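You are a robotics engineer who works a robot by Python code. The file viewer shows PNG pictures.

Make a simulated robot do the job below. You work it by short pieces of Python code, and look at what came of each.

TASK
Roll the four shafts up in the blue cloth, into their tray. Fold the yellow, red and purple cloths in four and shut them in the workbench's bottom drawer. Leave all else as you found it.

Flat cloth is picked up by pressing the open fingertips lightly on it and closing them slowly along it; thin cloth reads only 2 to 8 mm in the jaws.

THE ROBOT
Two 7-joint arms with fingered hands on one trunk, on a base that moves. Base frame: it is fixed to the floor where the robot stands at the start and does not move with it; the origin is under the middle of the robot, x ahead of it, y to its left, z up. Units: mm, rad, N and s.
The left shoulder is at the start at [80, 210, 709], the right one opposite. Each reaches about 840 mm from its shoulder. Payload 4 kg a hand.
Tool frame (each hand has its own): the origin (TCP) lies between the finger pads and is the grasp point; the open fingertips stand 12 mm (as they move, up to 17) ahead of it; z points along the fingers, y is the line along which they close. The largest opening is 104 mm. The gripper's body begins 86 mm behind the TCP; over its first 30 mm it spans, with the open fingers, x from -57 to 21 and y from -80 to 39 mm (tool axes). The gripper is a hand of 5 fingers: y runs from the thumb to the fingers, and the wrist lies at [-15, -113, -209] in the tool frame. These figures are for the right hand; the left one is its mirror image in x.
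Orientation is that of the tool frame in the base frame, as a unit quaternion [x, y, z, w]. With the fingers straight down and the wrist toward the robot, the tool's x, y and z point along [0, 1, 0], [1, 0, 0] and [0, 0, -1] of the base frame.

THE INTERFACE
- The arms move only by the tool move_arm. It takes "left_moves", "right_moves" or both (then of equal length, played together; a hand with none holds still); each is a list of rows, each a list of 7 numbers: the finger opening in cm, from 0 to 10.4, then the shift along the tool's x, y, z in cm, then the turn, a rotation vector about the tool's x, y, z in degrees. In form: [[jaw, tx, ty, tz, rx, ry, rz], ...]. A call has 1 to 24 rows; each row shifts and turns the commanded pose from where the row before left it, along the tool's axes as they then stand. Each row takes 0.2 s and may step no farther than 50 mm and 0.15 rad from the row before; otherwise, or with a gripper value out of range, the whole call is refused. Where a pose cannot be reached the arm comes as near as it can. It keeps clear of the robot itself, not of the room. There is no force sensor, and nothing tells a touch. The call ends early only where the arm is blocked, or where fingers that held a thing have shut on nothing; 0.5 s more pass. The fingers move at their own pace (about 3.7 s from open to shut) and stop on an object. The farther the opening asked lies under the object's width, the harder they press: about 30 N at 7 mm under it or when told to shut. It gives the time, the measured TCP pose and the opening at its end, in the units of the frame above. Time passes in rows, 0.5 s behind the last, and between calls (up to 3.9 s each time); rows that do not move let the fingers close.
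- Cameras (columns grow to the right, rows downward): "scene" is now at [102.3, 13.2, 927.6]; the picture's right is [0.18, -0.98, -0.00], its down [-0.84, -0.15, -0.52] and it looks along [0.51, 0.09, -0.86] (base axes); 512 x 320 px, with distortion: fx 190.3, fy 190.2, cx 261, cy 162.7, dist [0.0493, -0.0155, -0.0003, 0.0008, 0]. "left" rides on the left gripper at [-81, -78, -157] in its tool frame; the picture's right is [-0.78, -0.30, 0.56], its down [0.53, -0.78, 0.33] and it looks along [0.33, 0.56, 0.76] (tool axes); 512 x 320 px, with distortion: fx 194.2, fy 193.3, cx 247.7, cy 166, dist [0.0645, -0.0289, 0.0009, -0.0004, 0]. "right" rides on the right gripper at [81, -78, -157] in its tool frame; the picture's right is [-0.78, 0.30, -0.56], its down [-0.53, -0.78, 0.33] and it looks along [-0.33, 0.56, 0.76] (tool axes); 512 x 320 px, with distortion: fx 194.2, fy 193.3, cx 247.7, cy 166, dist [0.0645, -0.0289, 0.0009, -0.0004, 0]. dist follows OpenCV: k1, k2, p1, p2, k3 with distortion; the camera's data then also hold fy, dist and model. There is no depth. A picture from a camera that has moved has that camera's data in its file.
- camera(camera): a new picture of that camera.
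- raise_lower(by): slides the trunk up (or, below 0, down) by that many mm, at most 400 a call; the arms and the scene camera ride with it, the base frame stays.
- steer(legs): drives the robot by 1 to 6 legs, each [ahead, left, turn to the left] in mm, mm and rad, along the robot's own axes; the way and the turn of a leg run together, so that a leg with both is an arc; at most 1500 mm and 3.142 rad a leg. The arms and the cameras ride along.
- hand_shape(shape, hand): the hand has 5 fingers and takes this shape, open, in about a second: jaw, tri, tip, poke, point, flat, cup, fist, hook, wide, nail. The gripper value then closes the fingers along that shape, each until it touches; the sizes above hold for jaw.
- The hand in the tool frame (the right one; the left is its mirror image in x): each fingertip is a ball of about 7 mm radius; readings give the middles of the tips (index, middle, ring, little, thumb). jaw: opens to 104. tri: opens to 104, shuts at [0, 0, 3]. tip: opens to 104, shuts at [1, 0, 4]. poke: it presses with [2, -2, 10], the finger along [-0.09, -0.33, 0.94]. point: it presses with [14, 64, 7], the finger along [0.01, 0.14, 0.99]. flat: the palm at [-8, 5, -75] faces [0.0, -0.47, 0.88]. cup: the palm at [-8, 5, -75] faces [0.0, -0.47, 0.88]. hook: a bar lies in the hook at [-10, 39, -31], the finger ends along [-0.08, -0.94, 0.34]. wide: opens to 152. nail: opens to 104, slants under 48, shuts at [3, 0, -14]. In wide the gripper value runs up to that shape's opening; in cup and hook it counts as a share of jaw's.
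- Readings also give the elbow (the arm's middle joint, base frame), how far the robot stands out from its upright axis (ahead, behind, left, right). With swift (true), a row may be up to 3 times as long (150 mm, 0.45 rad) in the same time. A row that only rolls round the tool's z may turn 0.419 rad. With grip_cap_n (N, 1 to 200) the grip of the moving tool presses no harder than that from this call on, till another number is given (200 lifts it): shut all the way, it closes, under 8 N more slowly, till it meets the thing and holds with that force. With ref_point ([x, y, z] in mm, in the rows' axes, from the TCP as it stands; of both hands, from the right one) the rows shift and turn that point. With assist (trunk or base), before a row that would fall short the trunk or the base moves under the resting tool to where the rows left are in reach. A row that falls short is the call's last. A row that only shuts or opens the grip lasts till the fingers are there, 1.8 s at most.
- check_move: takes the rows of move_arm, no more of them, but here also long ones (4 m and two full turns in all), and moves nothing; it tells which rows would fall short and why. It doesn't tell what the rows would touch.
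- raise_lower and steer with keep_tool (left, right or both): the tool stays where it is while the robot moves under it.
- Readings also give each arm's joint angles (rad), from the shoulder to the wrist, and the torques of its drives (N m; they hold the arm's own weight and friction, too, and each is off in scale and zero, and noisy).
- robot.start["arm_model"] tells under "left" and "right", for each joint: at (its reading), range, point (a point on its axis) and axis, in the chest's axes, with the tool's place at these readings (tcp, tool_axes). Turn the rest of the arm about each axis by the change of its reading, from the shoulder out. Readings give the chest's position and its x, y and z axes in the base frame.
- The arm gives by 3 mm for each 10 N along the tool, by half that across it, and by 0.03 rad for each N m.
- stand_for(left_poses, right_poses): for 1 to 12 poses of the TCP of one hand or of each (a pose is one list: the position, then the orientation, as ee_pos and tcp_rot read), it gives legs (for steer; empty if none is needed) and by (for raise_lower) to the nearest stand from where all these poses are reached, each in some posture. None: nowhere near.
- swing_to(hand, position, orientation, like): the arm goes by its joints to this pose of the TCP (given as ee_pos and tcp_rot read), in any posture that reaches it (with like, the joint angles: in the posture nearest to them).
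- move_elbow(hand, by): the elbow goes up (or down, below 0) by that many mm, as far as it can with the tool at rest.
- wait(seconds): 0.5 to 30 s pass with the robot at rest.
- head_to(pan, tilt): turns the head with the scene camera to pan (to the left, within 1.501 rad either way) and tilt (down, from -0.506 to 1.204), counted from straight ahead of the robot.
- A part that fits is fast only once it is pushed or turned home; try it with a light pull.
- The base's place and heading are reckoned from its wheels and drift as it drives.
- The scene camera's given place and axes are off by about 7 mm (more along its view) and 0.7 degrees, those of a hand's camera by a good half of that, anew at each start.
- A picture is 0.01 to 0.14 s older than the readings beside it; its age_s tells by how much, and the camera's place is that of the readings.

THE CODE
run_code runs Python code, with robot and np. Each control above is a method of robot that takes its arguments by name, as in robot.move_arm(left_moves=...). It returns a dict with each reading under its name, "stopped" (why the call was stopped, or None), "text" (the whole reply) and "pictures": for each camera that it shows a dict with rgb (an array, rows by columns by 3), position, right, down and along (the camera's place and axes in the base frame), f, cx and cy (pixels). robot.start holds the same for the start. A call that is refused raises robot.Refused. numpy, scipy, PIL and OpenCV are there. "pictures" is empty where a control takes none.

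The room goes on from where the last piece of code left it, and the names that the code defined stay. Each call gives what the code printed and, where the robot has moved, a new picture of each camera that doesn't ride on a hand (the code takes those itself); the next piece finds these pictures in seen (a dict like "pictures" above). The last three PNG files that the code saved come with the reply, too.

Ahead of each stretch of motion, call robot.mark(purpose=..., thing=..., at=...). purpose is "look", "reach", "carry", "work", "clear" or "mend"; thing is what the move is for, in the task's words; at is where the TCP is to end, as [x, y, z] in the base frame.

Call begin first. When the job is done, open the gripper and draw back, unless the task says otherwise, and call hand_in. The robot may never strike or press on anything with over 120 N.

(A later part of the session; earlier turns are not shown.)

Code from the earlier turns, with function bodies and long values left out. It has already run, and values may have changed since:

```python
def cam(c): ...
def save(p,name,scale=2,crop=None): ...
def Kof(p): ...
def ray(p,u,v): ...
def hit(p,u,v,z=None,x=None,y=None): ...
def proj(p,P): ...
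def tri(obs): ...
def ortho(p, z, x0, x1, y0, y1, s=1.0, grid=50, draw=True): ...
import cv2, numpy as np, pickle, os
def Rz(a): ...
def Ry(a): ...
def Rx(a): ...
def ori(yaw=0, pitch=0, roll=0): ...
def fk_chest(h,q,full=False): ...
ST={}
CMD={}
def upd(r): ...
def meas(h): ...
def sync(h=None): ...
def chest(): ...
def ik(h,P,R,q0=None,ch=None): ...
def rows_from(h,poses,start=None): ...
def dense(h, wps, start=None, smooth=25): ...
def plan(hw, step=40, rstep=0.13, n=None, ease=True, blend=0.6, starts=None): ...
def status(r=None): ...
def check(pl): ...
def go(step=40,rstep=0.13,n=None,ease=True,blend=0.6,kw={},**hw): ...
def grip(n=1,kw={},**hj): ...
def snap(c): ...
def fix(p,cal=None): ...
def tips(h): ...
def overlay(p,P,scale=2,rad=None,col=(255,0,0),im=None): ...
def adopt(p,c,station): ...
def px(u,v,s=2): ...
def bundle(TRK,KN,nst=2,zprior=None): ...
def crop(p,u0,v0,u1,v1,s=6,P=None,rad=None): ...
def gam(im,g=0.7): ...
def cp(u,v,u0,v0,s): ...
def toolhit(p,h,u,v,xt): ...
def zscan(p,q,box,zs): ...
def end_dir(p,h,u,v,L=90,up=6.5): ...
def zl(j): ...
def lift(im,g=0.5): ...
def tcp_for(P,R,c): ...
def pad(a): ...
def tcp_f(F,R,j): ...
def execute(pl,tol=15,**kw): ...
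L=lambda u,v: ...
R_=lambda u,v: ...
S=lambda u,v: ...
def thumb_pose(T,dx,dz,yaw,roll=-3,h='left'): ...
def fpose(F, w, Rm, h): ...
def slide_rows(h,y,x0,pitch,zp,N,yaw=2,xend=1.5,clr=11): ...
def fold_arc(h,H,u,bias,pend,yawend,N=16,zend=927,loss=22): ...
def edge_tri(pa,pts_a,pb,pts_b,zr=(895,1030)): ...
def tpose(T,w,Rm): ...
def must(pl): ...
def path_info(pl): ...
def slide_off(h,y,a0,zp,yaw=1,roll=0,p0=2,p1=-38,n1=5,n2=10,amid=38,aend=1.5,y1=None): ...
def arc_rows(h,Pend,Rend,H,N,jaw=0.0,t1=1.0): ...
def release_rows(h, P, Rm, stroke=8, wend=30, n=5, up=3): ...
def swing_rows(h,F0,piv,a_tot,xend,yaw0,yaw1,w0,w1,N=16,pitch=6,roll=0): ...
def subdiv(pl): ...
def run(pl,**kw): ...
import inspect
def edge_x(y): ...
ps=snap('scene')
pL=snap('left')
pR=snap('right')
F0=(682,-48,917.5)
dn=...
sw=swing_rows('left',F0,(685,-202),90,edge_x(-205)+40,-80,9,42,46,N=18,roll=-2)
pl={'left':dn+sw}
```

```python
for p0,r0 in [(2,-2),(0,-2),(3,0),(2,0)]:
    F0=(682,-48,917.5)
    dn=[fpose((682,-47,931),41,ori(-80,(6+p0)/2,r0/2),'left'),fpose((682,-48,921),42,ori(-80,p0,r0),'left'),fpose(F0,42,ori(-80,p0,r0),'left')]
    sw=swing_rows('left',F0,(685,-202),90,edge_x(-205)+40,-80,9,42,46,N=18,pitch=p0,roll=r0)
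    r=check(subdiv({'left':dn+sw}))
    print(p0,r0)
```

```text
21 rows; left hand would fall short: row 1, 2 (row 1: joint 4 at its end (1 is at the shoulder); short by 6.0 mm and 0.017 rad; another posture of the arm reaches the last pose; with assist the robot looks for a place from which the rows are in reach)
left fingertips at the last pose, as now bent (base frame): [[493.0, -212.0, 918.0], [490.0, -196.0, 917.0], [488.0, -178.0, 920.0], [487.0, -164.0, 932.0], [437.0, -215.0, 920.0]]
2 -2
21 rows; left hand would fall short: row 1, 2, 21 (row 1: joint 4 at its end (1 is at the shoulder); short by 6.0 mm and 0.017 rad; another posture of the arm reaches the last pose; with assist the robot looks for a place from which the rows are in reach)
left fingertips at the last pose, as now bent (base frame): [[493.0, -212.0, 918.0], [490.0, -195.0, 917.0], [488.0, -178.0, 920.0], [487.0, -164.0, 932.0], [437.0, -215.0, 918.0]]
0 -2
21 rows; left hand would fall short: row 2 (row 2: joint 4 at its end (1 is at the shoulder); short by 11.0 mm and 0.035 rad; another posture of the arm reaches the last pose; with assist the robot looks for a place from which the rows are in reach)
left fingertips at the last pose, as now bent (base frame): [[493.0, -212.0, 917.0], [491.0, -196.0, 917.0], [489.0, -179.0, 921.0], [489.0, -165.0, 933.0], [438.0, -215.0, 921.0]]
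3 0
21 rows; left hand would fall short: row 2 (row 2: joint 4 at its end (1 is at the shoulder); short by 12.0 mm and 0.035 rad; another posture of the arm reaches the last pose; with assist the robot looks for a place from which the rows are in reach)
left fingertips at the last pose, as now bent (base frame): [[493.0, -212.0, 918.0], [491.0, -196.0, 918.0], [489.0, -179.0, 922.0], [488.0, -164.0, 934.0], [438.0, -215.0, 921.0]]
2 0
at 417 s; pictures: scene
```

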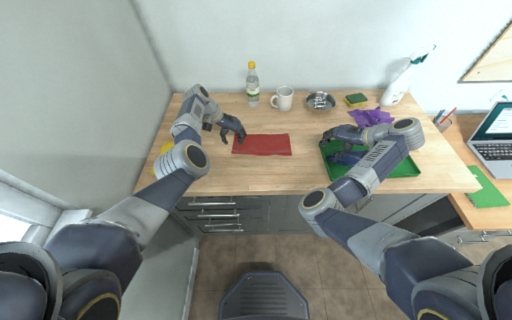

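```python
print(ST.get('chest'), [k for k in ST.keys()])
for y0,fx in [(-76,680),(-74,680),(-76,676)]:
    F0=(fx,-48,917.5)
    dn=[fpose((fx,-47,931),41,ori((y0-80)/2,6,-1),'left'),fpose((fx,-48,921),42,ori(y0,6,-2),'left'),fpose(F0,42,ori(y0,6,-2),'left')]
    sw=swing_rows('left',F0,(685,-202),90,edge_x(-205)+40,y0,y0+89,42,46,N=18,pitch=6,roll=-2)
    r=check(subdiv({'left':dn+sw}))
    print(y0,fx)
```

```text
None ['stopped', 't', 'left_ee_pos', 'left_tcp_rot', 'left_gripper_width', 'left_shape', 'left_fingertips', 'left_joint angles', 'left_joint torques', 'left_elbow', 'right_ee_pos', 'right_tcp_rot', 'right_gripper_width', 'right_shape', 'right_fingertips', 'right_joint angles', 'right_joint torques', 'right_elbow', 'trunk travel left (down, up)', 'robot x, y, heading', 'stands out', 'chest position', 'chest axes', 'head pan, tilt', "right joints allow a turn about the tool's z of", "left joints allow a turn about the tool's z of"]
21 rows; left hand would fall short: row 3 (row 3: joint 4 at its end (1 is at the shoulder); short by 4.0 mm and 0.0 rad; another posture of the arm reaches the last pose; with assist the robot looks for a place from which the rows are in reach)
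left fingertips at the last pose, as now bent (base frame): [[493.0, -215.0, 918.0], [490.0, -198.0, 917.0], [487.0, -181.0, 921.0], [486.0, -166.0, 932.0], [439.0, -221.0, 925.0]]
-76 680
21 rows; every row is in reach
left fingertips at the last pose, as now bent (base frame): [[493.0, -215.0, 918.0], [489.0, -199.0, 917.0], [486.0, -182.0, 921.0], [484.0, -167.0, 932.0], [439.0, -223.0, 924.0]]
-74 680
21 rows; every row is in reach
left fingertips at the last pose, as now bent (base frame): [[493.0, -220.0, 918.0], [489.0, -203.0, 917.0], [487.0, -186.0, 921.0], [486.0, -172.0, 932.0], [439.0, -226.0, 924.0]]
-76 676
at 417 s; pictures: scene
```

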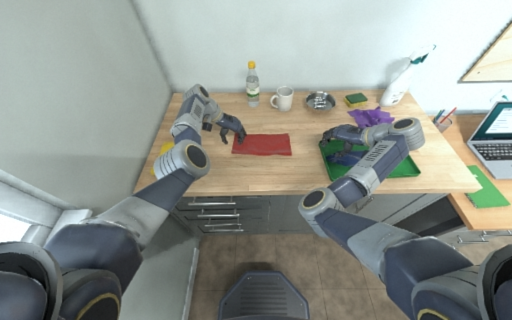

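```python
y0,fx=-76,676.5
F0=(fx,-48,917.5)
dn=[fpose((fx,-47,931),41,ori((y0-80)/2,6,-1),'left'),fpose((fx,-48,921),42,ori(y0,6,-2),'left'),fpose(F0,42,ori(y0,6,-2),'left')]
sw=swing_rows('left',F0,(680,-202),90,edge_x(-205)+42,y0,y0+88,42,46,N=18,pitch=6,roll=-2)
robot.mark(purpose='work',thing='red cloth',at=[float(v) for v in sw[-1][0]])
run({'left':dn+sw})
status()
ps=snap('scene');pL=snap('left');pR=snap('right')
save(ortho(ps,912,400,850,-450,50,s=2),'b.png',1)
save(np.vstack([pL['rgb'],pR['rgb']]),'c.png',2)
```

```text
21 rows; every row is in reach
left fingertips at the last pose, as now bent (base frame): [[495.0, -213.0, 918.0], [491.0, -196.0, 918.0], [489.0, -179.0, 921.0], [488.0, -165.0, 932.0], [440.0, -218.0, 925.0]]
t=421.4 | L [ 468.5 -213.1  926.8] w=45.4 err [-0.  -0.9  2.2] 0.4deg | R [ 579.8 -400.6 1004.9] w=44.6 err [-0.2 -0.6 -0.1] 0.1deg 
t=421.4 | L [ 468.5 -213.1  926.8] w=45.4 err [-0.  -0.9  2.2] 0.4deg | R [ 579.8 -400.6 1004.9] w=44.6 err [-0.2 -0.6 -0.1] 0.1deg
at 421 s; pictures: scene, b.png, c.png
```

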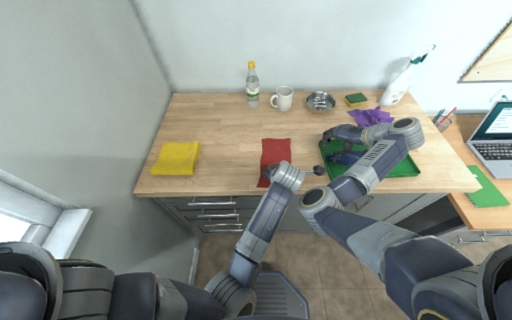

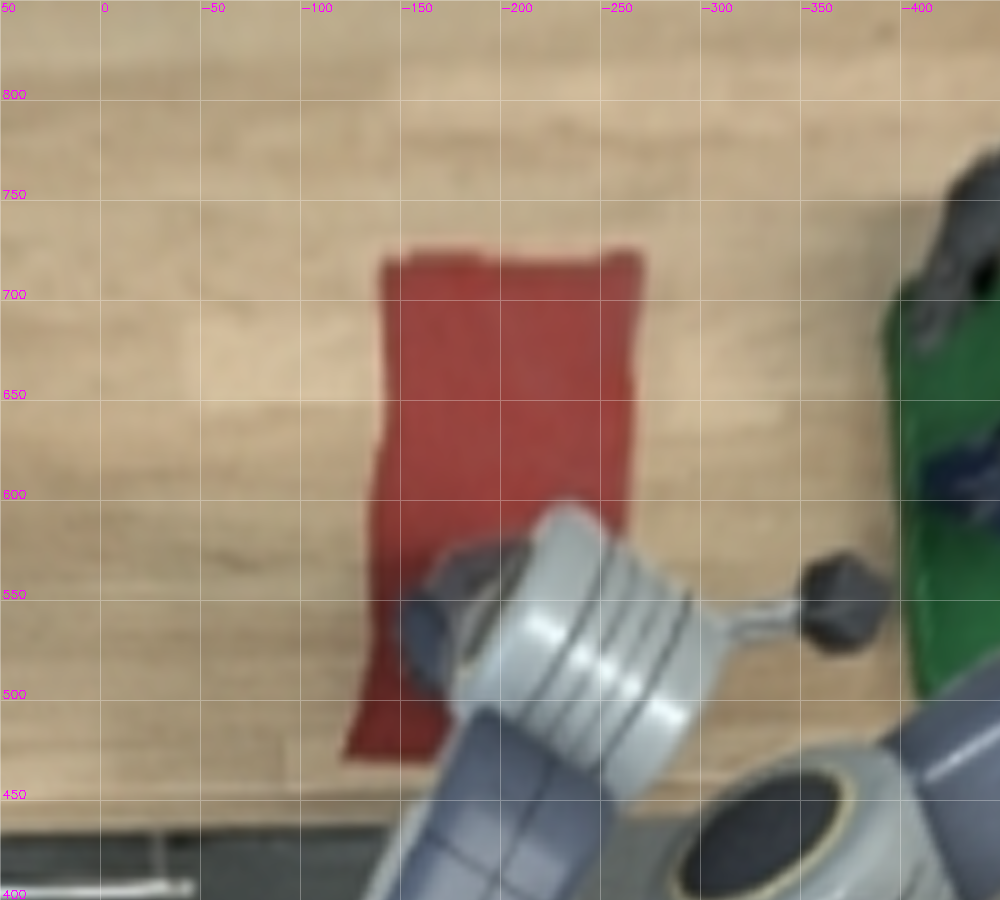

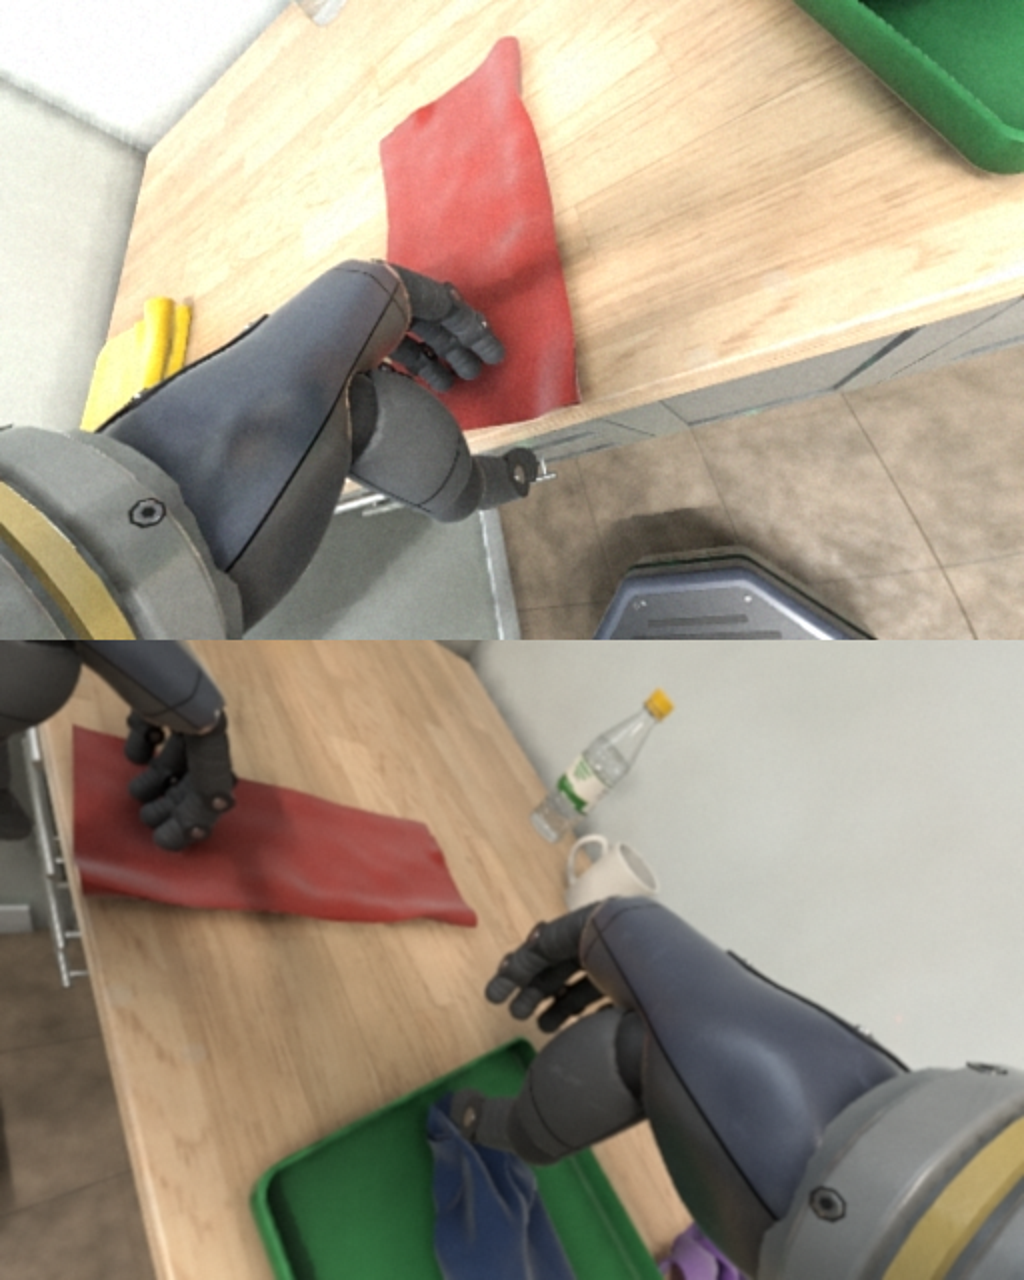

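```python
for nm,p,pts,z in [('R near edge',pR,[(74,727),(73,800),(75,860),(84,892)],915),('R far edge',pR,[(428,823),(450,870),(475,922)],913),('R bench',pR,[(44,730),(62,830),(84,930),(110,1060)],910),
                   ('L near',pL,[(470,428),(520,421),(580,403)],915),('L far',pL,[(381,143),(450,93),(502,38),(518,40)],913),('L bench',pL,[(500,444),(600,411),(750,365),(900,318)],910)]:
    off=640 if p is pR else 0
    print(nm,[np.round(hit(p,*px(u,v-off),z=z)[:2],1).tolist() for u,v in pts])
so=slide_off('left',-210,40,917.5,yaw=12,roll=-2,p0=6,p1=-38)
print(np.round([s[0] for s in so],1)[[0,4,9,14,-1]],[round(s[2],1) for s in so])
check(subdiv({'left':so}));
```

```text
R near edge [[467.3, -125.5], [461.1, -185.3], [457.5, -226.8], [458.5, -246.7]]
R far edge [[721.8, -139.5], [719.3, -202.7], [717.7, -267.3]]
R bench [[454.2, -127.1], [455.0, -202.9], [456.2, -265.8], [456.4, -334.3]]
L near [[464.0, -188.1], [460.2, -217.6], [460.6, -249.7]]
L far [[713.7, -143.8], [713.2, -214.7], [728.4, -263.7], [715.4, -273.8]]
L bench [[452.8, -201.5], [455.5, -256.4], [457.9, -318.9], [460.0, -366.1]]
[[ 467.  -215.9  920.1]
 [ 464.7 -216.   899.4]
 [ 456.7 -213.9  907.5]
 [ 448.7 -211.7  915.7]
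 [ 447.7 -211.7  921.7]] [np.float64(4.3), np.float64(4.3), np.float64(4.5), np.float64(4.9), np.float64(5.5), np.float64(4.9), np.float64(4.4), np.float64(3.9), np.float64(3.3), np.float64(2.8), np.float64(2.3), np.float64(1.7), np.float64(1.2), 0.0, 0.0, 0.0, 0.0, 0.0]
23 rows; left hand would fall short: row 2, 3, 4, 5, 6, 7, 8, 9, 10 (row 2: the arm would meet the other arm; short by 3.0 mm and 0.07 rad; another posture of the arm reaches the last pose; with assist the robot looks for a place from which the rows are in reach)
left fingertips at the last pose, as now bent (base frame): [[473.0, -213.0, 937.0], [470.0, -196.0, 936.0], [465.0, -180.0, 939.0], [456.0, -166.0, 949.0], [425.0, -217.0, 901.0]]
at 421 s; pictures: scene
```

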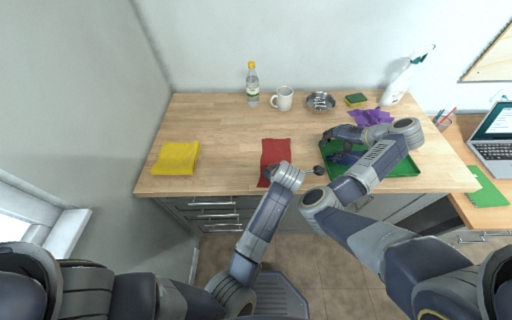

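```python
print(ST['right_elbow'],ST['left_elbow'],ST['right_joint angles'],ST['left_joint angles'])
so=subdiv({'left':slide_off('left',-210,40,917.5,yaw=12,roll=-2,p0=6,p1=-38)})['left']
print(len(so))
for tgt,R_ in [((600,-470,1030),ori(25,-12)),((620,-500,1030),ori(20,-15)),((580,-520,1030),ori(10,-15))]:
    pr=plan({'right':[(np.array(tgt,float),R_,4.5)]},n=4)['right']
    pl={'left':so,'right':pr+[pr[-1]]*(len(so)-len(pr))}
    check(pl)
```

```text
[298.0, -291.0, 1114.0] [117.0, -74.0, 1059.0] [-0.246, 0.808, 1.103, 1.388, 0.157, -1.752, -1.468] [-1.321, 0.513, 0.787, 1.442, -0.698, -1.363, 0.73]
23
23 rows; every row is in reach
left fingertips at the last pose, as now bent (base frame): [[473.0, -213.0, 937.0], [470.0, -196.0, 936.0], [465.0, -180.0, 939.0], [456.0, -166.0, 949.0], [425.0, -217.0, 901.0]]
right fingertips at the last pose, as now bent (base frame): [[625.0, -452.0, 1032.0], [632.0, -468.0, 1032.0], [637.0, -484.0, 1036.0], [643.0, -498.0, 1048.0], [574.0, -483.0, 1021.0]]
23 rows; every row is in reach
left fingertips at the last pose, as now bent (base frame): [[473.0, -213.0, 937.0], [470.0, -196.0, 936.0], [465.0, -180.0, 939.0], [456.0, -166.0, 949.0], [425.0, -217.0, 901.0]]
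right fingertips at the last pose, as now bent (base frame): [[646.0, -484.0, 1034.0], [652.0, -500.0, 1034.0], [656.0, -517.0, 1037.0], [660.0, -532.0, 1050.0], [593.0, -510.0, 1019.0]]
23 rows; left hand would fall short: row 2, 3, 5, 6, 7, 8, 9, 10, 11, 12, 13, 14, 15, 16, 17, 18, 19, 20, 21, 22, 23 (row 2: the arm would meet the other arm; short by 3.0 mm and 0.07 rad; another posture of the arm reaches the last pose; with assist the robot looks for a place from which the rows are in reach)
left fingertips at the last pose, as now bent (base frame): [[473.0, -213.0, 937.0], [470.0, -196.0, 936.0], [465.0, -180.0, 939.0], [456.0, -166.0, 949.0], [425.0, -217.0, 901.0]]
right fingertips at the last pose, as now bent (base frame): [[608.0, -509.0, 1034.0], [611.0, -526.0, 1034.0], [612.0, -543.0, 1037.0], [614.0, -558.0, 1050.0], [552.0, -525.0, 1019.0]]
at 421 s; pictures: scene
```

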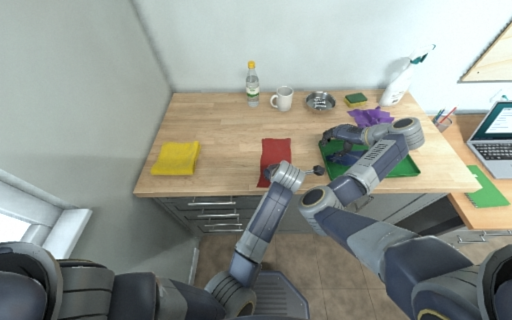

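```python
for tgt,R_ in [((620,-440,1020),ori(45,-12)),((620,-460,1020),ori(50,-12)),((630,-470,1020),ori(42,-12))]:
    pr=plan({'right':[(np.array(tgt,float),R_,4.5)]},n=3)['right']
    pl={'left':so,'right':pr+[pr[-1]]*(len(so)-len(pr))}
    check(pl)
```

```text
23 rows; left hand would fall short: row 2 (row 2: the arm would meet the other arm; short by 3.0 mm and 0.07 rad; another posture of the arm reaches the last pose; with assist the robot looks for a place from which the rows are in reach)
left fingertips at the last pose, as now bent (base frame): [[473.0, -213.0, 937.0], [470.0, -196.0, 936.0], [465.0, -180.0, 939.0], [456.0, -166.0, 949.0], [425.0, -217.0, 901.0]]
right fingertips at the last pose, as now bent (base frame): [[637.0, -415.0, 1022.0], [649.0, -427.0, 1022.0], [660.0, -440.0, 1026.0], [670.0, -451.0, 1038.0], [600.0, -461.0, 1011.0]]
23 rows; every row is in reach
left fingertips at the last pose, as now bent (base frame): [[473.0, -213.0, 937.0], [470.0, -196.0, 936.0], [465.0, -180.0, 939.0], [456.0, -166.0, 949.0], [425.0, -217.0, 901.0]]
right fingertips at the last pose, as now bent (base frame): [[635.0, -433.0, 1022.0], [648.0, -444.0, 1022.0], [660.0, -457.0, 1026.0], [671.0, -467.0, 1038.0], [601.0, -482.0, 1011.0]]
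23 rows; every row is in reach
left fingertips at the last pose, as now bent (base frame): [[473.0, -213.0, 937.0], [470.0, -196.0, 936.0], [465.0, -180.0, 939.0], [456.0, -166.0, 949.0], [425.0, -217.0, 901.0]]
right fingertips at the last pose, as now bent (base frame): [[648.0, -446.0, 1022.0], [660.0, -458.0, 1022.0], [670.0, -472.0, 1026.0], [679.0, -484.0, 1038.0], [608.0, -490.0, 1011.0]]
at 421 s; pictures: scene
```

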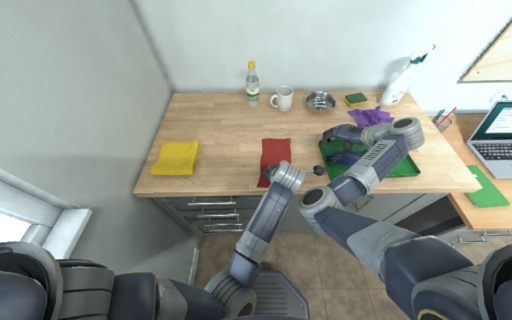

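```python
so=subdiv({'left':slide_off('left',-206,41,917.5,yaw=12,roll=-2,p0=6,p1=-38)})['left']
pr=plan({'right':[(np.array((620,-460,1020),float),ori(50,-12),4.5)]},n=3)['right']
pl={'left':so,'right':pr+[pr[-1]]*(len(so)-len(pr))}
robot.mark(purpose='reach',thing='red cloth',at=[float(v) for v in so[-1][0]])
run(pl)
ps=snap('scene');pL=snap('left');pR=snap('right')
save(ortho(ps,912,380,830,-450,50,s=2),'b.png',1)
save(np.vstack([pL['rgb'],pR['rgb']]),'c.png',2)
print(ST['left_fingertips'])
```

```text
23 rows; every row is in reach
left fingertips at the last pose, as now bent (base frame): [[473.0, -209.0, 937.0], [470.0, -192.0, 936.0], [464.0, -176.0, 939.0], [456.0, -162.0, 949.0], [425.0, -213.0, 901.0]]
right fingertips at the last pose, as now bent (base frame): [[635.0, -433.0, 1022.0], [648.0, -444.0, 1022.0], [660.0, -457.0, 1026.0], [671.0, -467.0, 1038.0], [601.0, -482.0, 1011.0]]
t=426.9 | L [ 446.2 -208.6  921.5] w=0.0 err [-1.4 -0.9 -0.2] 0.1deg | R [ 619.9 -460.3 1019.7] w=44.6 err [-0.1 -0.3 -0.3] 0.3deg 
[[-4.4, 5.1, 4.5], [12.1, 5.8, 3.9], [27.9, 0.1, 0.4], [43.0, 2.4, -12.1], [2.4, -6.1, 3.3]]
at 427 s; pictures: scene, b.png, c.png
```

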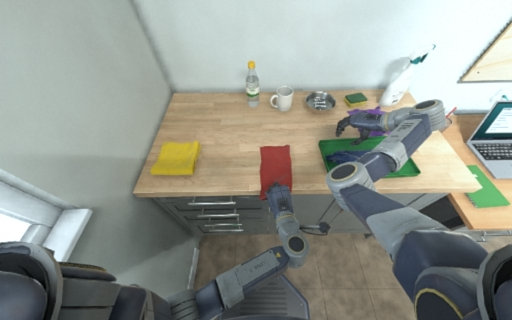

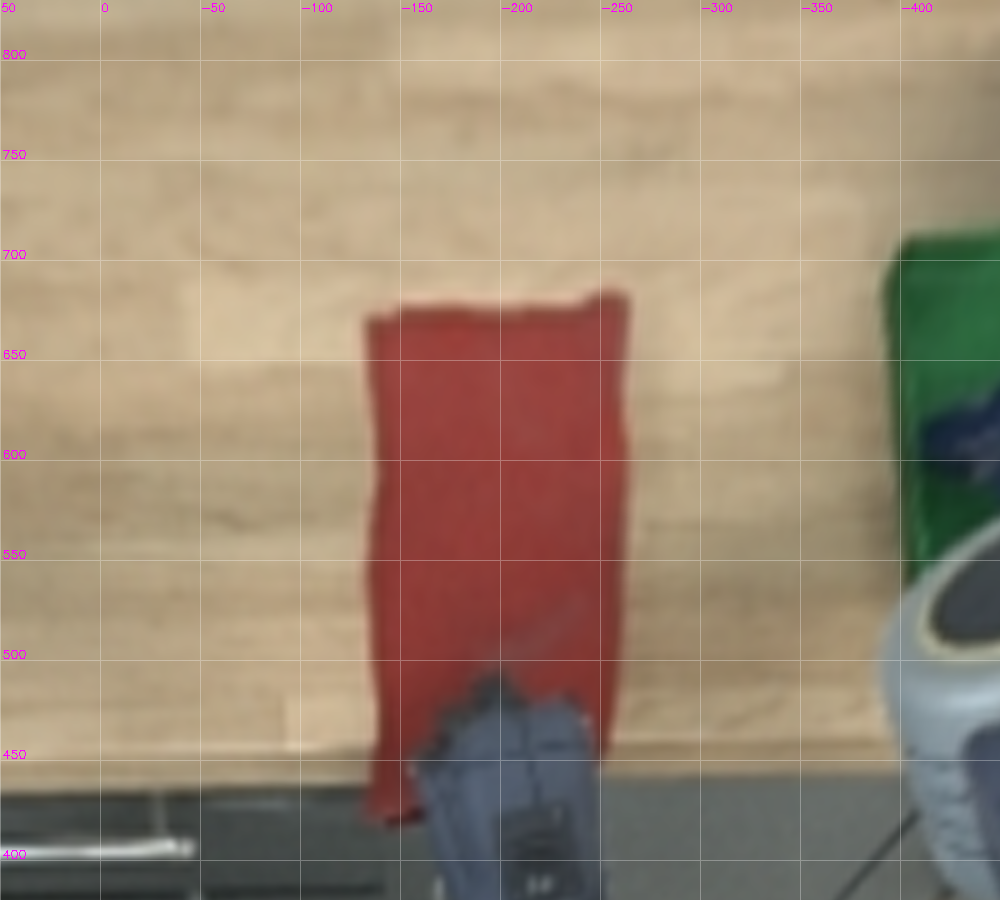

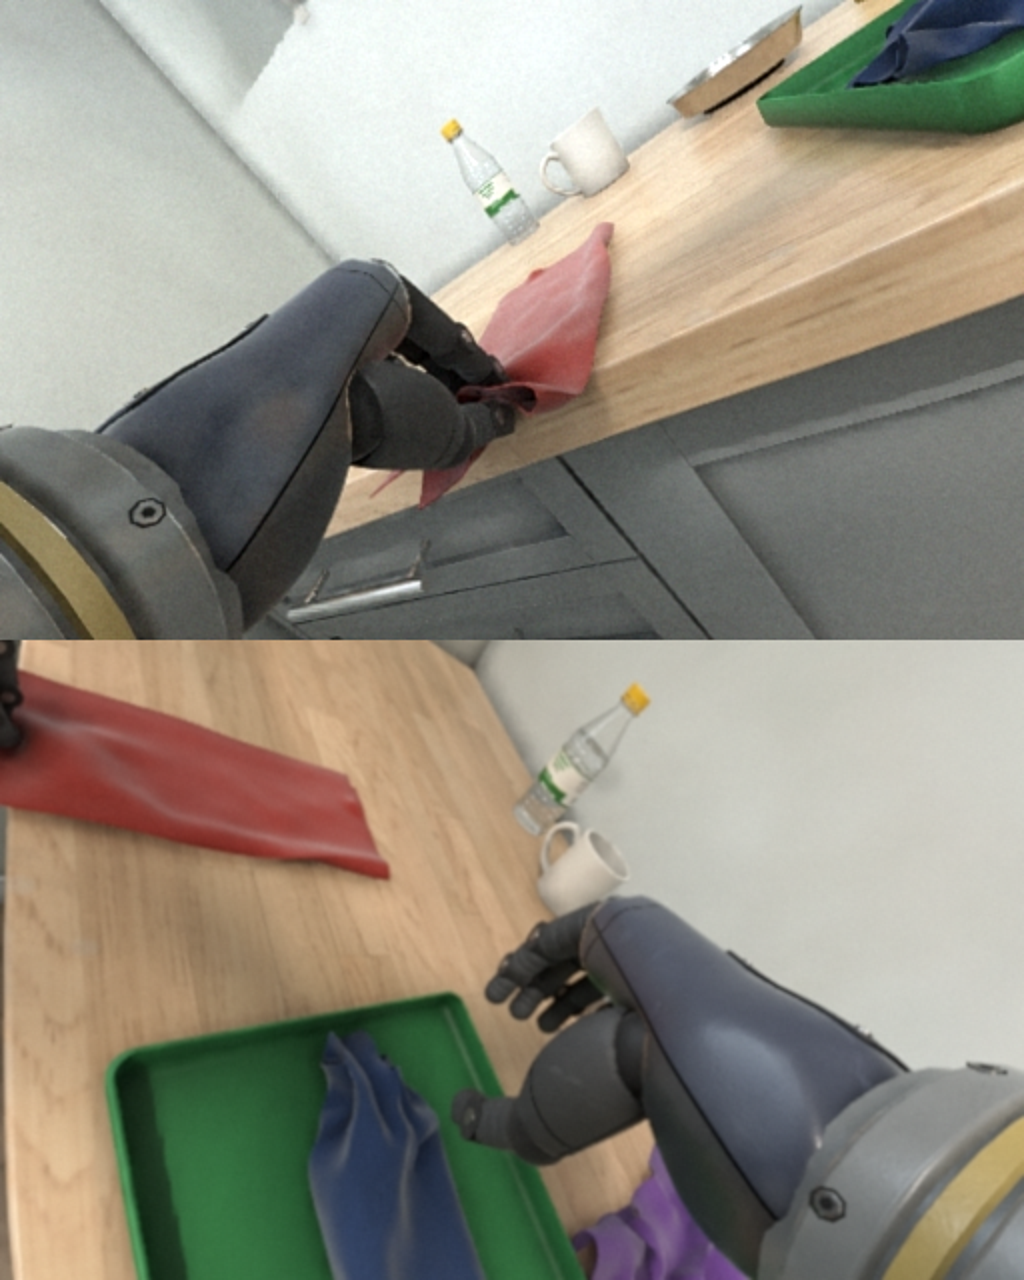

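```python
save(crop(pL,200,160,320,270,6),'a.png',1)
Pend=(642,-205,928);Rend=ori(-6,6,0)
ar=arc_rows('left',Pend,Rend,88,16,t1=0.92)
print(np.round([a[0] for a in ar]))
robot.mark(purpose='work',thing='red cloth',at=list(Pend))
run({'left':ar})
ps=snap('scene');pL=snap('left');pR=snap('right')
save(ortho(ps,912,430,830,-400,0,s=2),'b.png',1)
save(np.vstack([pL['rgb'],pR['rgb']]),'c.png',2)
```

```text
[[ 451. -208.  931.]
 [ 458. -208.  948.]
 [ 467. -207.  964.]
 [ 478. -207.  978.]
 [ 491. -207.  990.]
 [ 505. -207. 1000.]
 [ 519. -207. 1008.]
 [ 535. -206. 1012.]
 [ 550. -206. 1013.]
 [ 566. -206. 1011.]
 [ 580. -206. 1005.]
 [ 595. -206.  997.]
 [ 607. -205.  986.]
 [ 619. -205.  973.]
 [ 629. -205.  958.]
 [ 633. -205.  950.]]
16 rows; every row is in reach
left fingertips at the last pose, as now bent (base frame): [[638.0, -210.0, 944.0], [638.0, -194.0, 945.0], [635.0, -178.0, 949.0], [638.0, -163.0, 961.0], [626.0, -203.0, 947.0]]
t=430.6 | L [ 632.8 -205.5  948.9] w=0.0 err [-0.5 -0.4 -0.7] 0.2deg | R [ 619.9 -460.6 1019.7] w=44.6 err [-0.1 -0.6 -0.3] 0.3deg
at 431 s; pictures: scene, a.png, b.png, c.png
```

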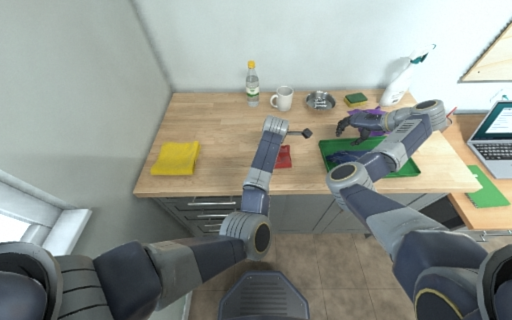

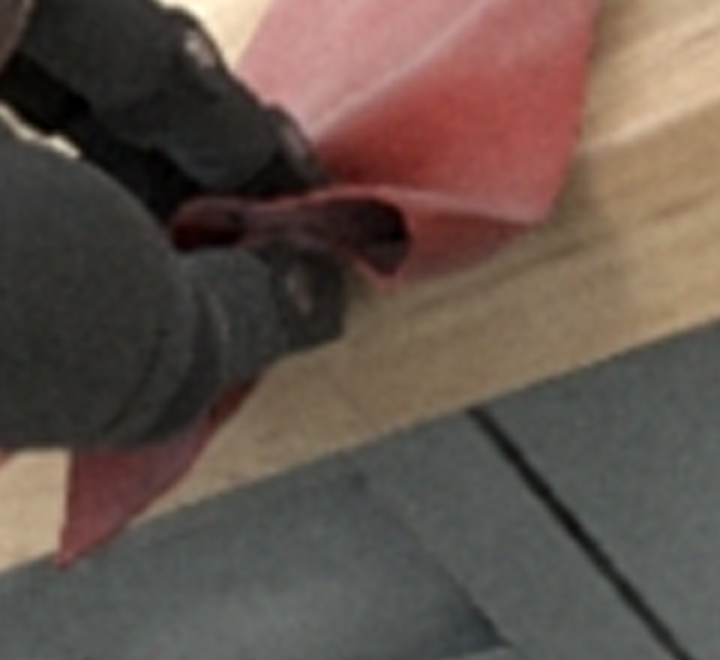

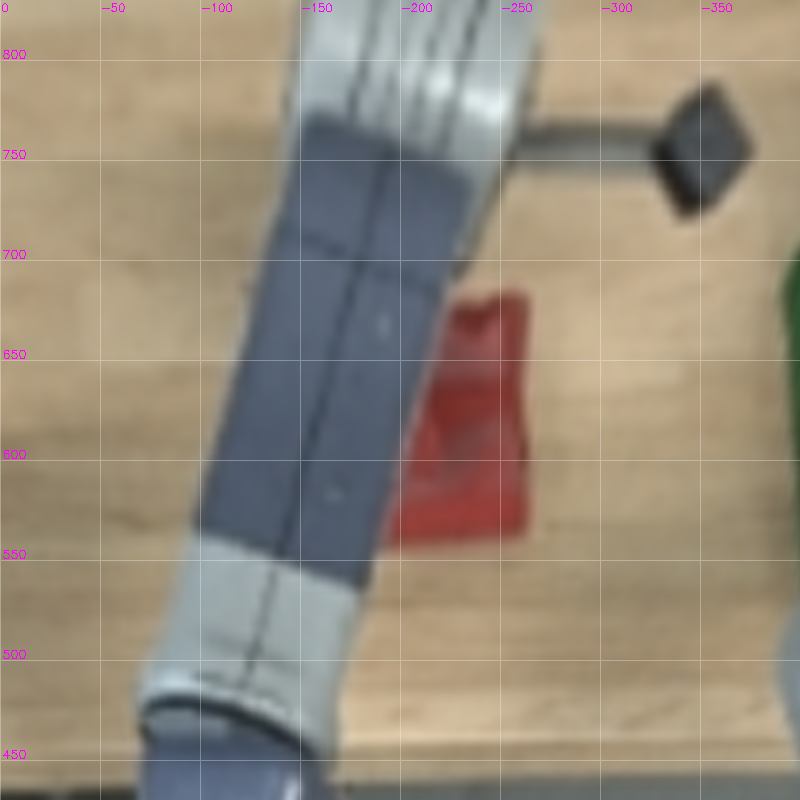

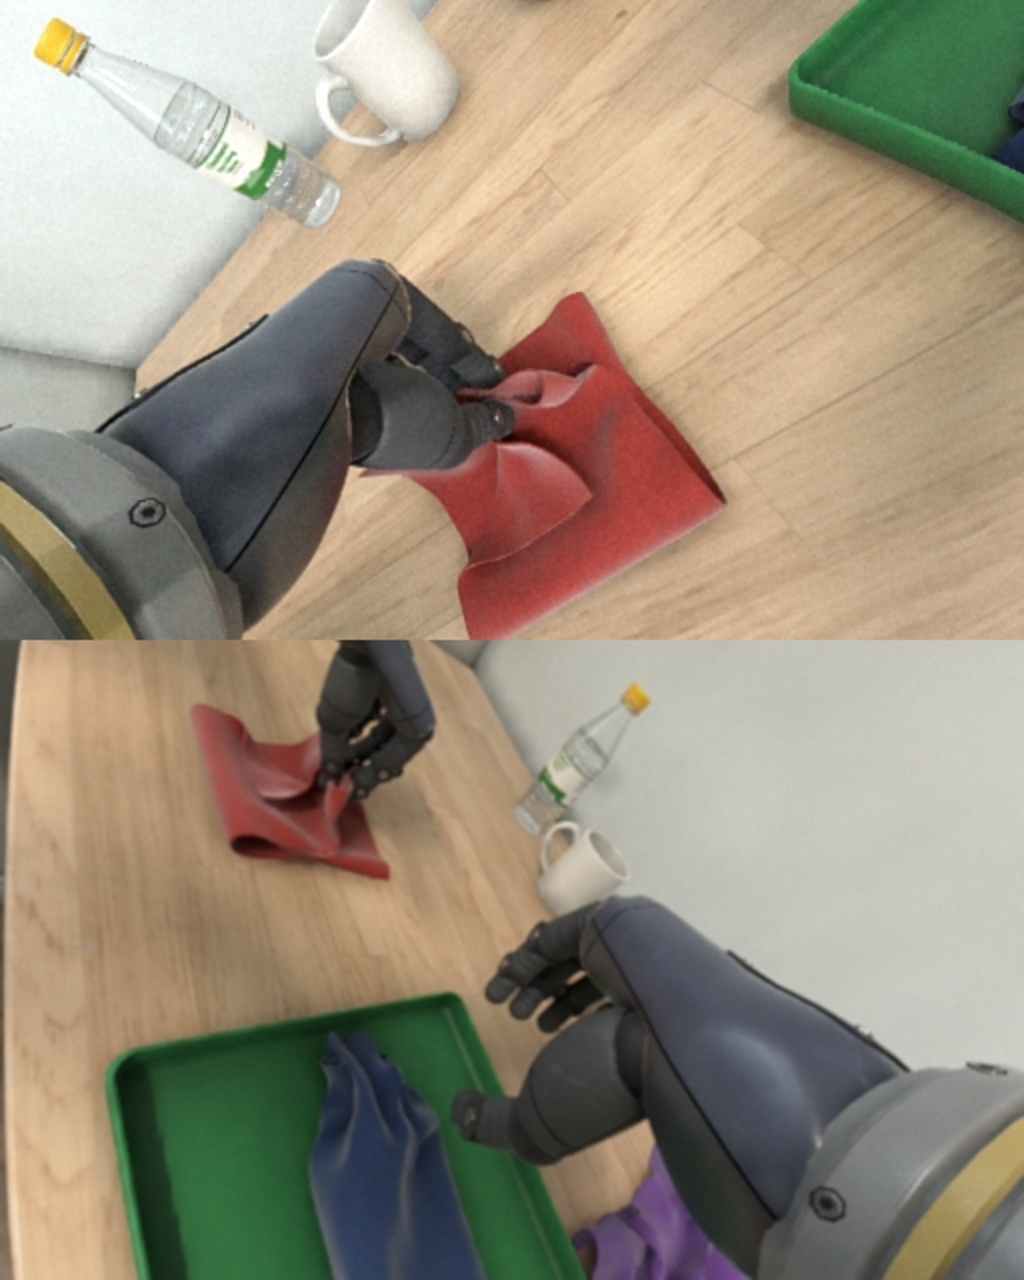

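```python
save(crop(pL,165,135,375,320,5),'a.png',1)
save(crop(pR,85,15,225,130,7),'b.png',1)
print(pL['position'],pR['position'])
```

```text
[ 555.739 -282.905 1109.068] [ 487.019 -491.525 1156.444]
at 431 s; pictures: a.png, b.png
```

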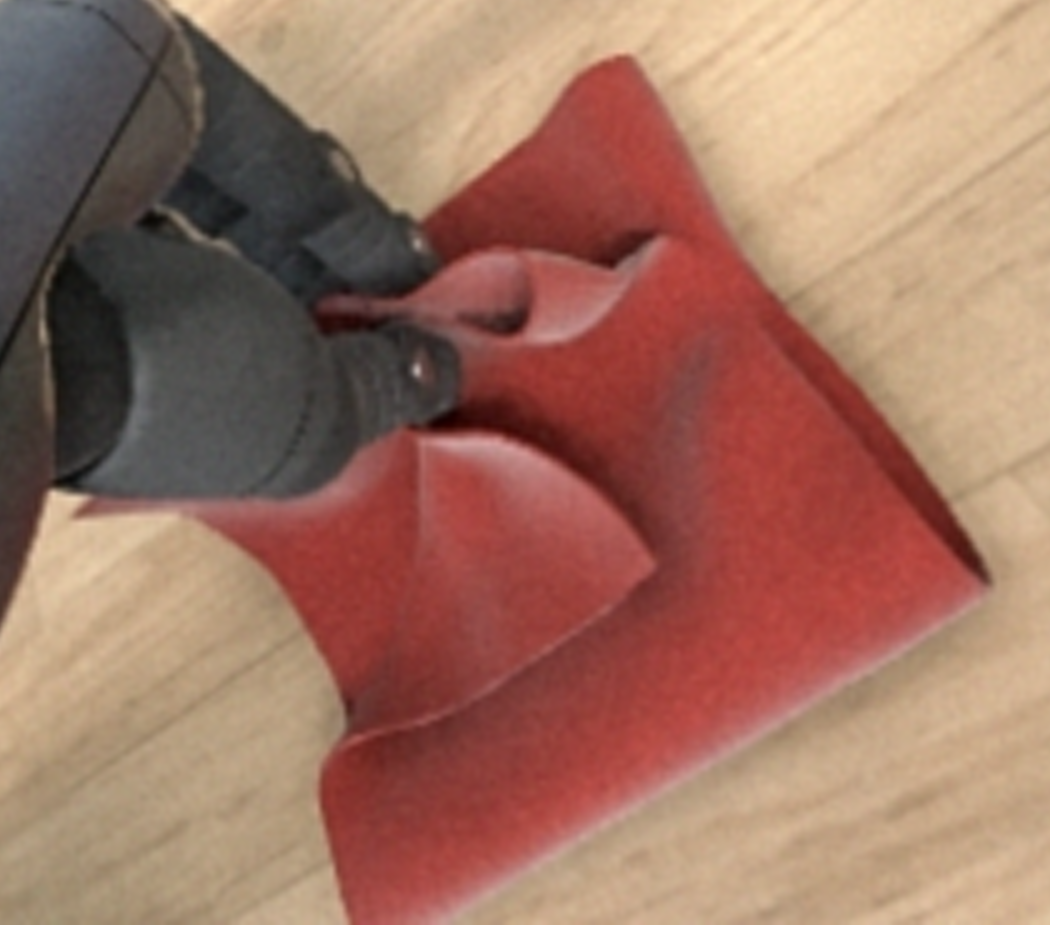

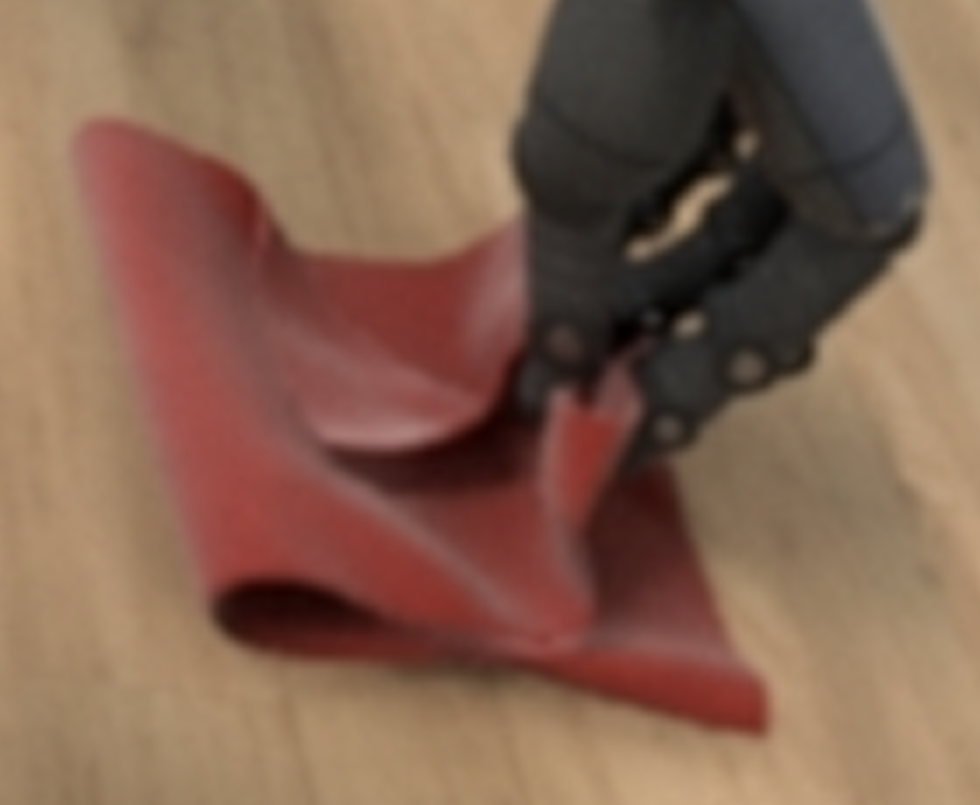

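```python
def cL(u,v): return (165+(u+.5)/5-.5,135+(v+.5)/5-.5)
def cR(u,v): return (85+(u+.5)/7-.5,15+(v+.5)/7-.5)
print('top right corner',tri([(pL,*cL(665,238)),(pR,*cR(585,640))]))
print('low far right',tri([(pL,*cL(630,57)),(pR,*cR(765,725))]))
print('fold right',tri([(pL,*cL(988,583)),(pR,*cR(213,605))]))
print('flap tip',tri([(pL,*cL(655,570)),(pR,*cR(310,432))]))
print('flap root',tri([(pL,*cL(340,745)),(pR,*cR(255,200))]))
print('bite edge',tri([(pL,*cL(520,255)),(pR,*cR(638,420))]))
print(hit(pL,*cL(75,516),z=935),hit(pL,*cL(75,516),z=950))
```

```text
top right corner (array([ 629.263, -251.215,  921.375]), array([1.9, 1.9]))
low far right (array([ 670.673, -266.794,  919.511]), array([0.8, 0.8]))
fold right (array([ 554.659, -263.02 ,  922.44 ]), array([1.4, 1.4]))
flap tip (array([ 576.426, -219.597,  932.664]), array([2.2, 2.2]))
flap root (array([ 578.725, -141.249,  927.828]), array([2., 2.]))
bite edge (array([ 621.778, -239.95 ,  974.874]), array([0.6, 0.6]))
[655.088 -90.728 935.   ] [ 646.526 -107.289  950.   ]
at 431 s; pictures: none, as the robot has not moved
```

```python
Pend=np.array((646,-208,931.));Rend=ori(-8,26,0)
pl=plan({'left':[(Pend,Rend,0.0)]},n=5)
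robot.mark(purpose='work',thing='red cloth',at=list(Pend))
run(pl)
ps=snap('scene');pL=snap('left');pR=snap('right')
save(crop(pL,150,120,400,320,4),'a.png',1)
save(crop(pR,85,15,235,130,7),'b.png',1)
```

```text
5 rows; left hand would fall short: row 5 (row 5: joint 4 at its end (1 is at the shoulder); short by 3.0 mm and 0.052 rad; the last pose is in reach with the trunk moved by -100.0 mm; with assist the robot looks for a place from which the rows are in reach)
left fingertips at the last pose, as now bent (base frame): [[648.0, -213.0, 923.0], [649.0, -197.0, 925.0], [649.0, -181.0, 931.0], [658.0, -167.0, 941.0], [640.0, -205.0, 930.0]]
Traceback (most recent call last):
  File "code167", line 5, in <module>
    run(pl)
    ~~~^^^^
  File "code132", line 13, in run
    pl=subdiv(pl);must(pl)
                  ~~~~^^^^
  File "code111", line 4, in must
    if not r['text'].startswith('every row is in reach'): raise RuntimeError('not in reach')
                                                          ^^^^^^^^^^^^^^^^^^^^^^^^^^^^^^^^^^
RuntimeError: not in reach
at 431 s; pictures: scene
```

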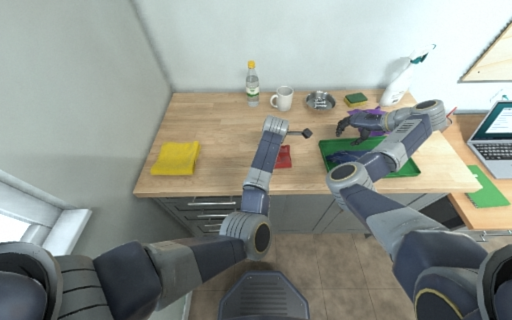

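```python
Pend=np.array((645,-207,931.));Rend=ori(-10,20,0)
pl=plan({'left':[(Pend,Rend,0.0)]},n=4)
robot.mark(purpose='work',thing='red cloth',at=list(Pend))
run(pl)
ps=snap('scene');pL=snap('left');pR=snap('right')
save(crop(pL,150,120,400,320,4),'a.png',1)
save(crop(pR,85,15,235,130,7),'b.png',1)
```

```text
4 rows; every row is in reach
left fingertips at the last pose, as now bent (base frame): [[648.0, -212.0, 924.0], [649.0, -196.0, 925.0], [649.0, -180.0, 931.0], [657.0, -166.0, 941.0], [639.0, -204.0, 930.0]]
t=432.7 | L [ 644.3 -207.6  930.4] w=0.0 err [-0.7 -0.6 -0.6] 0.2deg | R [ 619.9 -460.6 1019.6] w=44.6 err [-0.1 -0.6 -0.4] 0.3deg
at 433 s; pictures: scene, a.png, b.png
```

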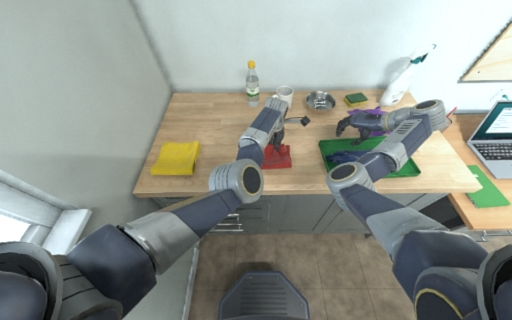

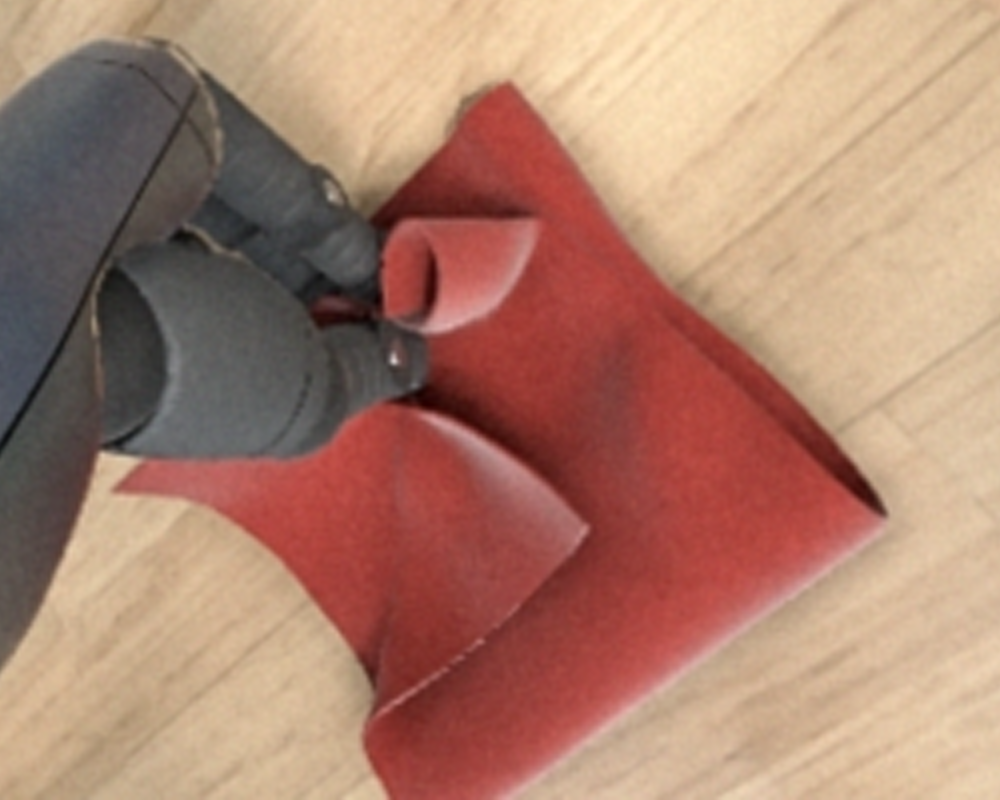

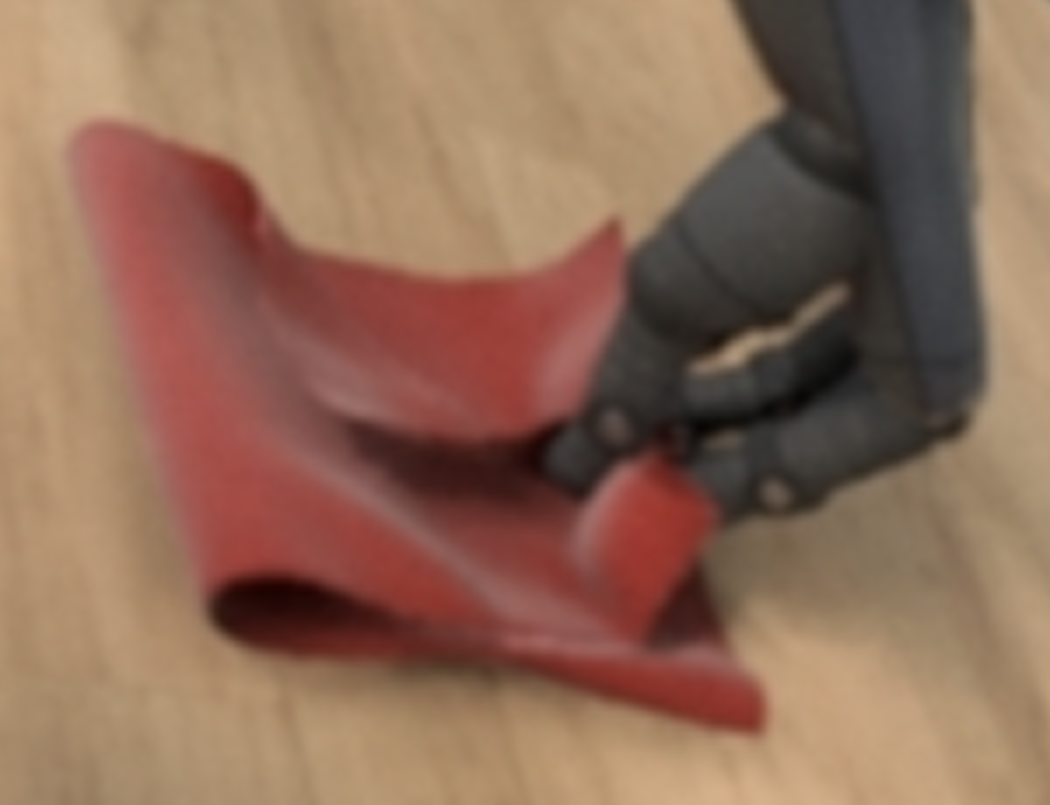

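```python
P,Rm=CMD['left']
T=P+Rm@np.array([0,-8.5,3.4]);print(T)
rows=[]
for k,(dx,dz,w,p) in enumerate([(0,1,12,17),(2,2,20,13),(5,3,29,9),(9,4,38,6),(13,6,46,3),(16,12,48,1),(16,26,48,0)]):
    rows.append(tpose(T+[dx,-0.1*dx,dz],w,ori(-10,p,0)))
    print(np.round(rows[-1][0]+rows[-1][1]@np.array([0,w/2+7.3,4]),1))
robot.mark(purpose='clear',thing='red cloth',at=[float(v) for v in rows[-1][0]])
run({'left':rows})
ps=snap('scene');pL=snap('left');pR=snap('right')
save(crop(pL,150,120,400,320,4),'a.png',1)
save(crop(pR,85,15,235,130,7),'b.png',1)
```

```text
[ 635.989 -205.411  930.712]
[ 662. -210.  923.]
[ 672.2 -211.6  924.1]
[ 684.5 -213.6  926.1]
[ 697.6 -215.6  928.5]
[ 709.7 -217.4  932.9]
[ 714.8 -218.1  941. ]
[ 714.8 -218.1  956.1]
7 rows; every row is in reach
left fingertips at the last pose, as now bent (base frame): [[689.0, -218.0, 955.0], [690.0, -202.0, 956.0], [688.0, -186.0, 960.0], [692.0, -171.0, 972.0], [679.0, -209.0, 957.0]]
t=434.7 | L [ 682.1 -213.1  960. ] w=46.4 err [-1.9 -0.4 -0.1] 0.2deg | R [ 620.1 -460.5 1019.9] w=44.6 err [ 0.1 -0.5 -0.1] 0.3deg
at 435 s; pictures: scene, a.png, b.png
```

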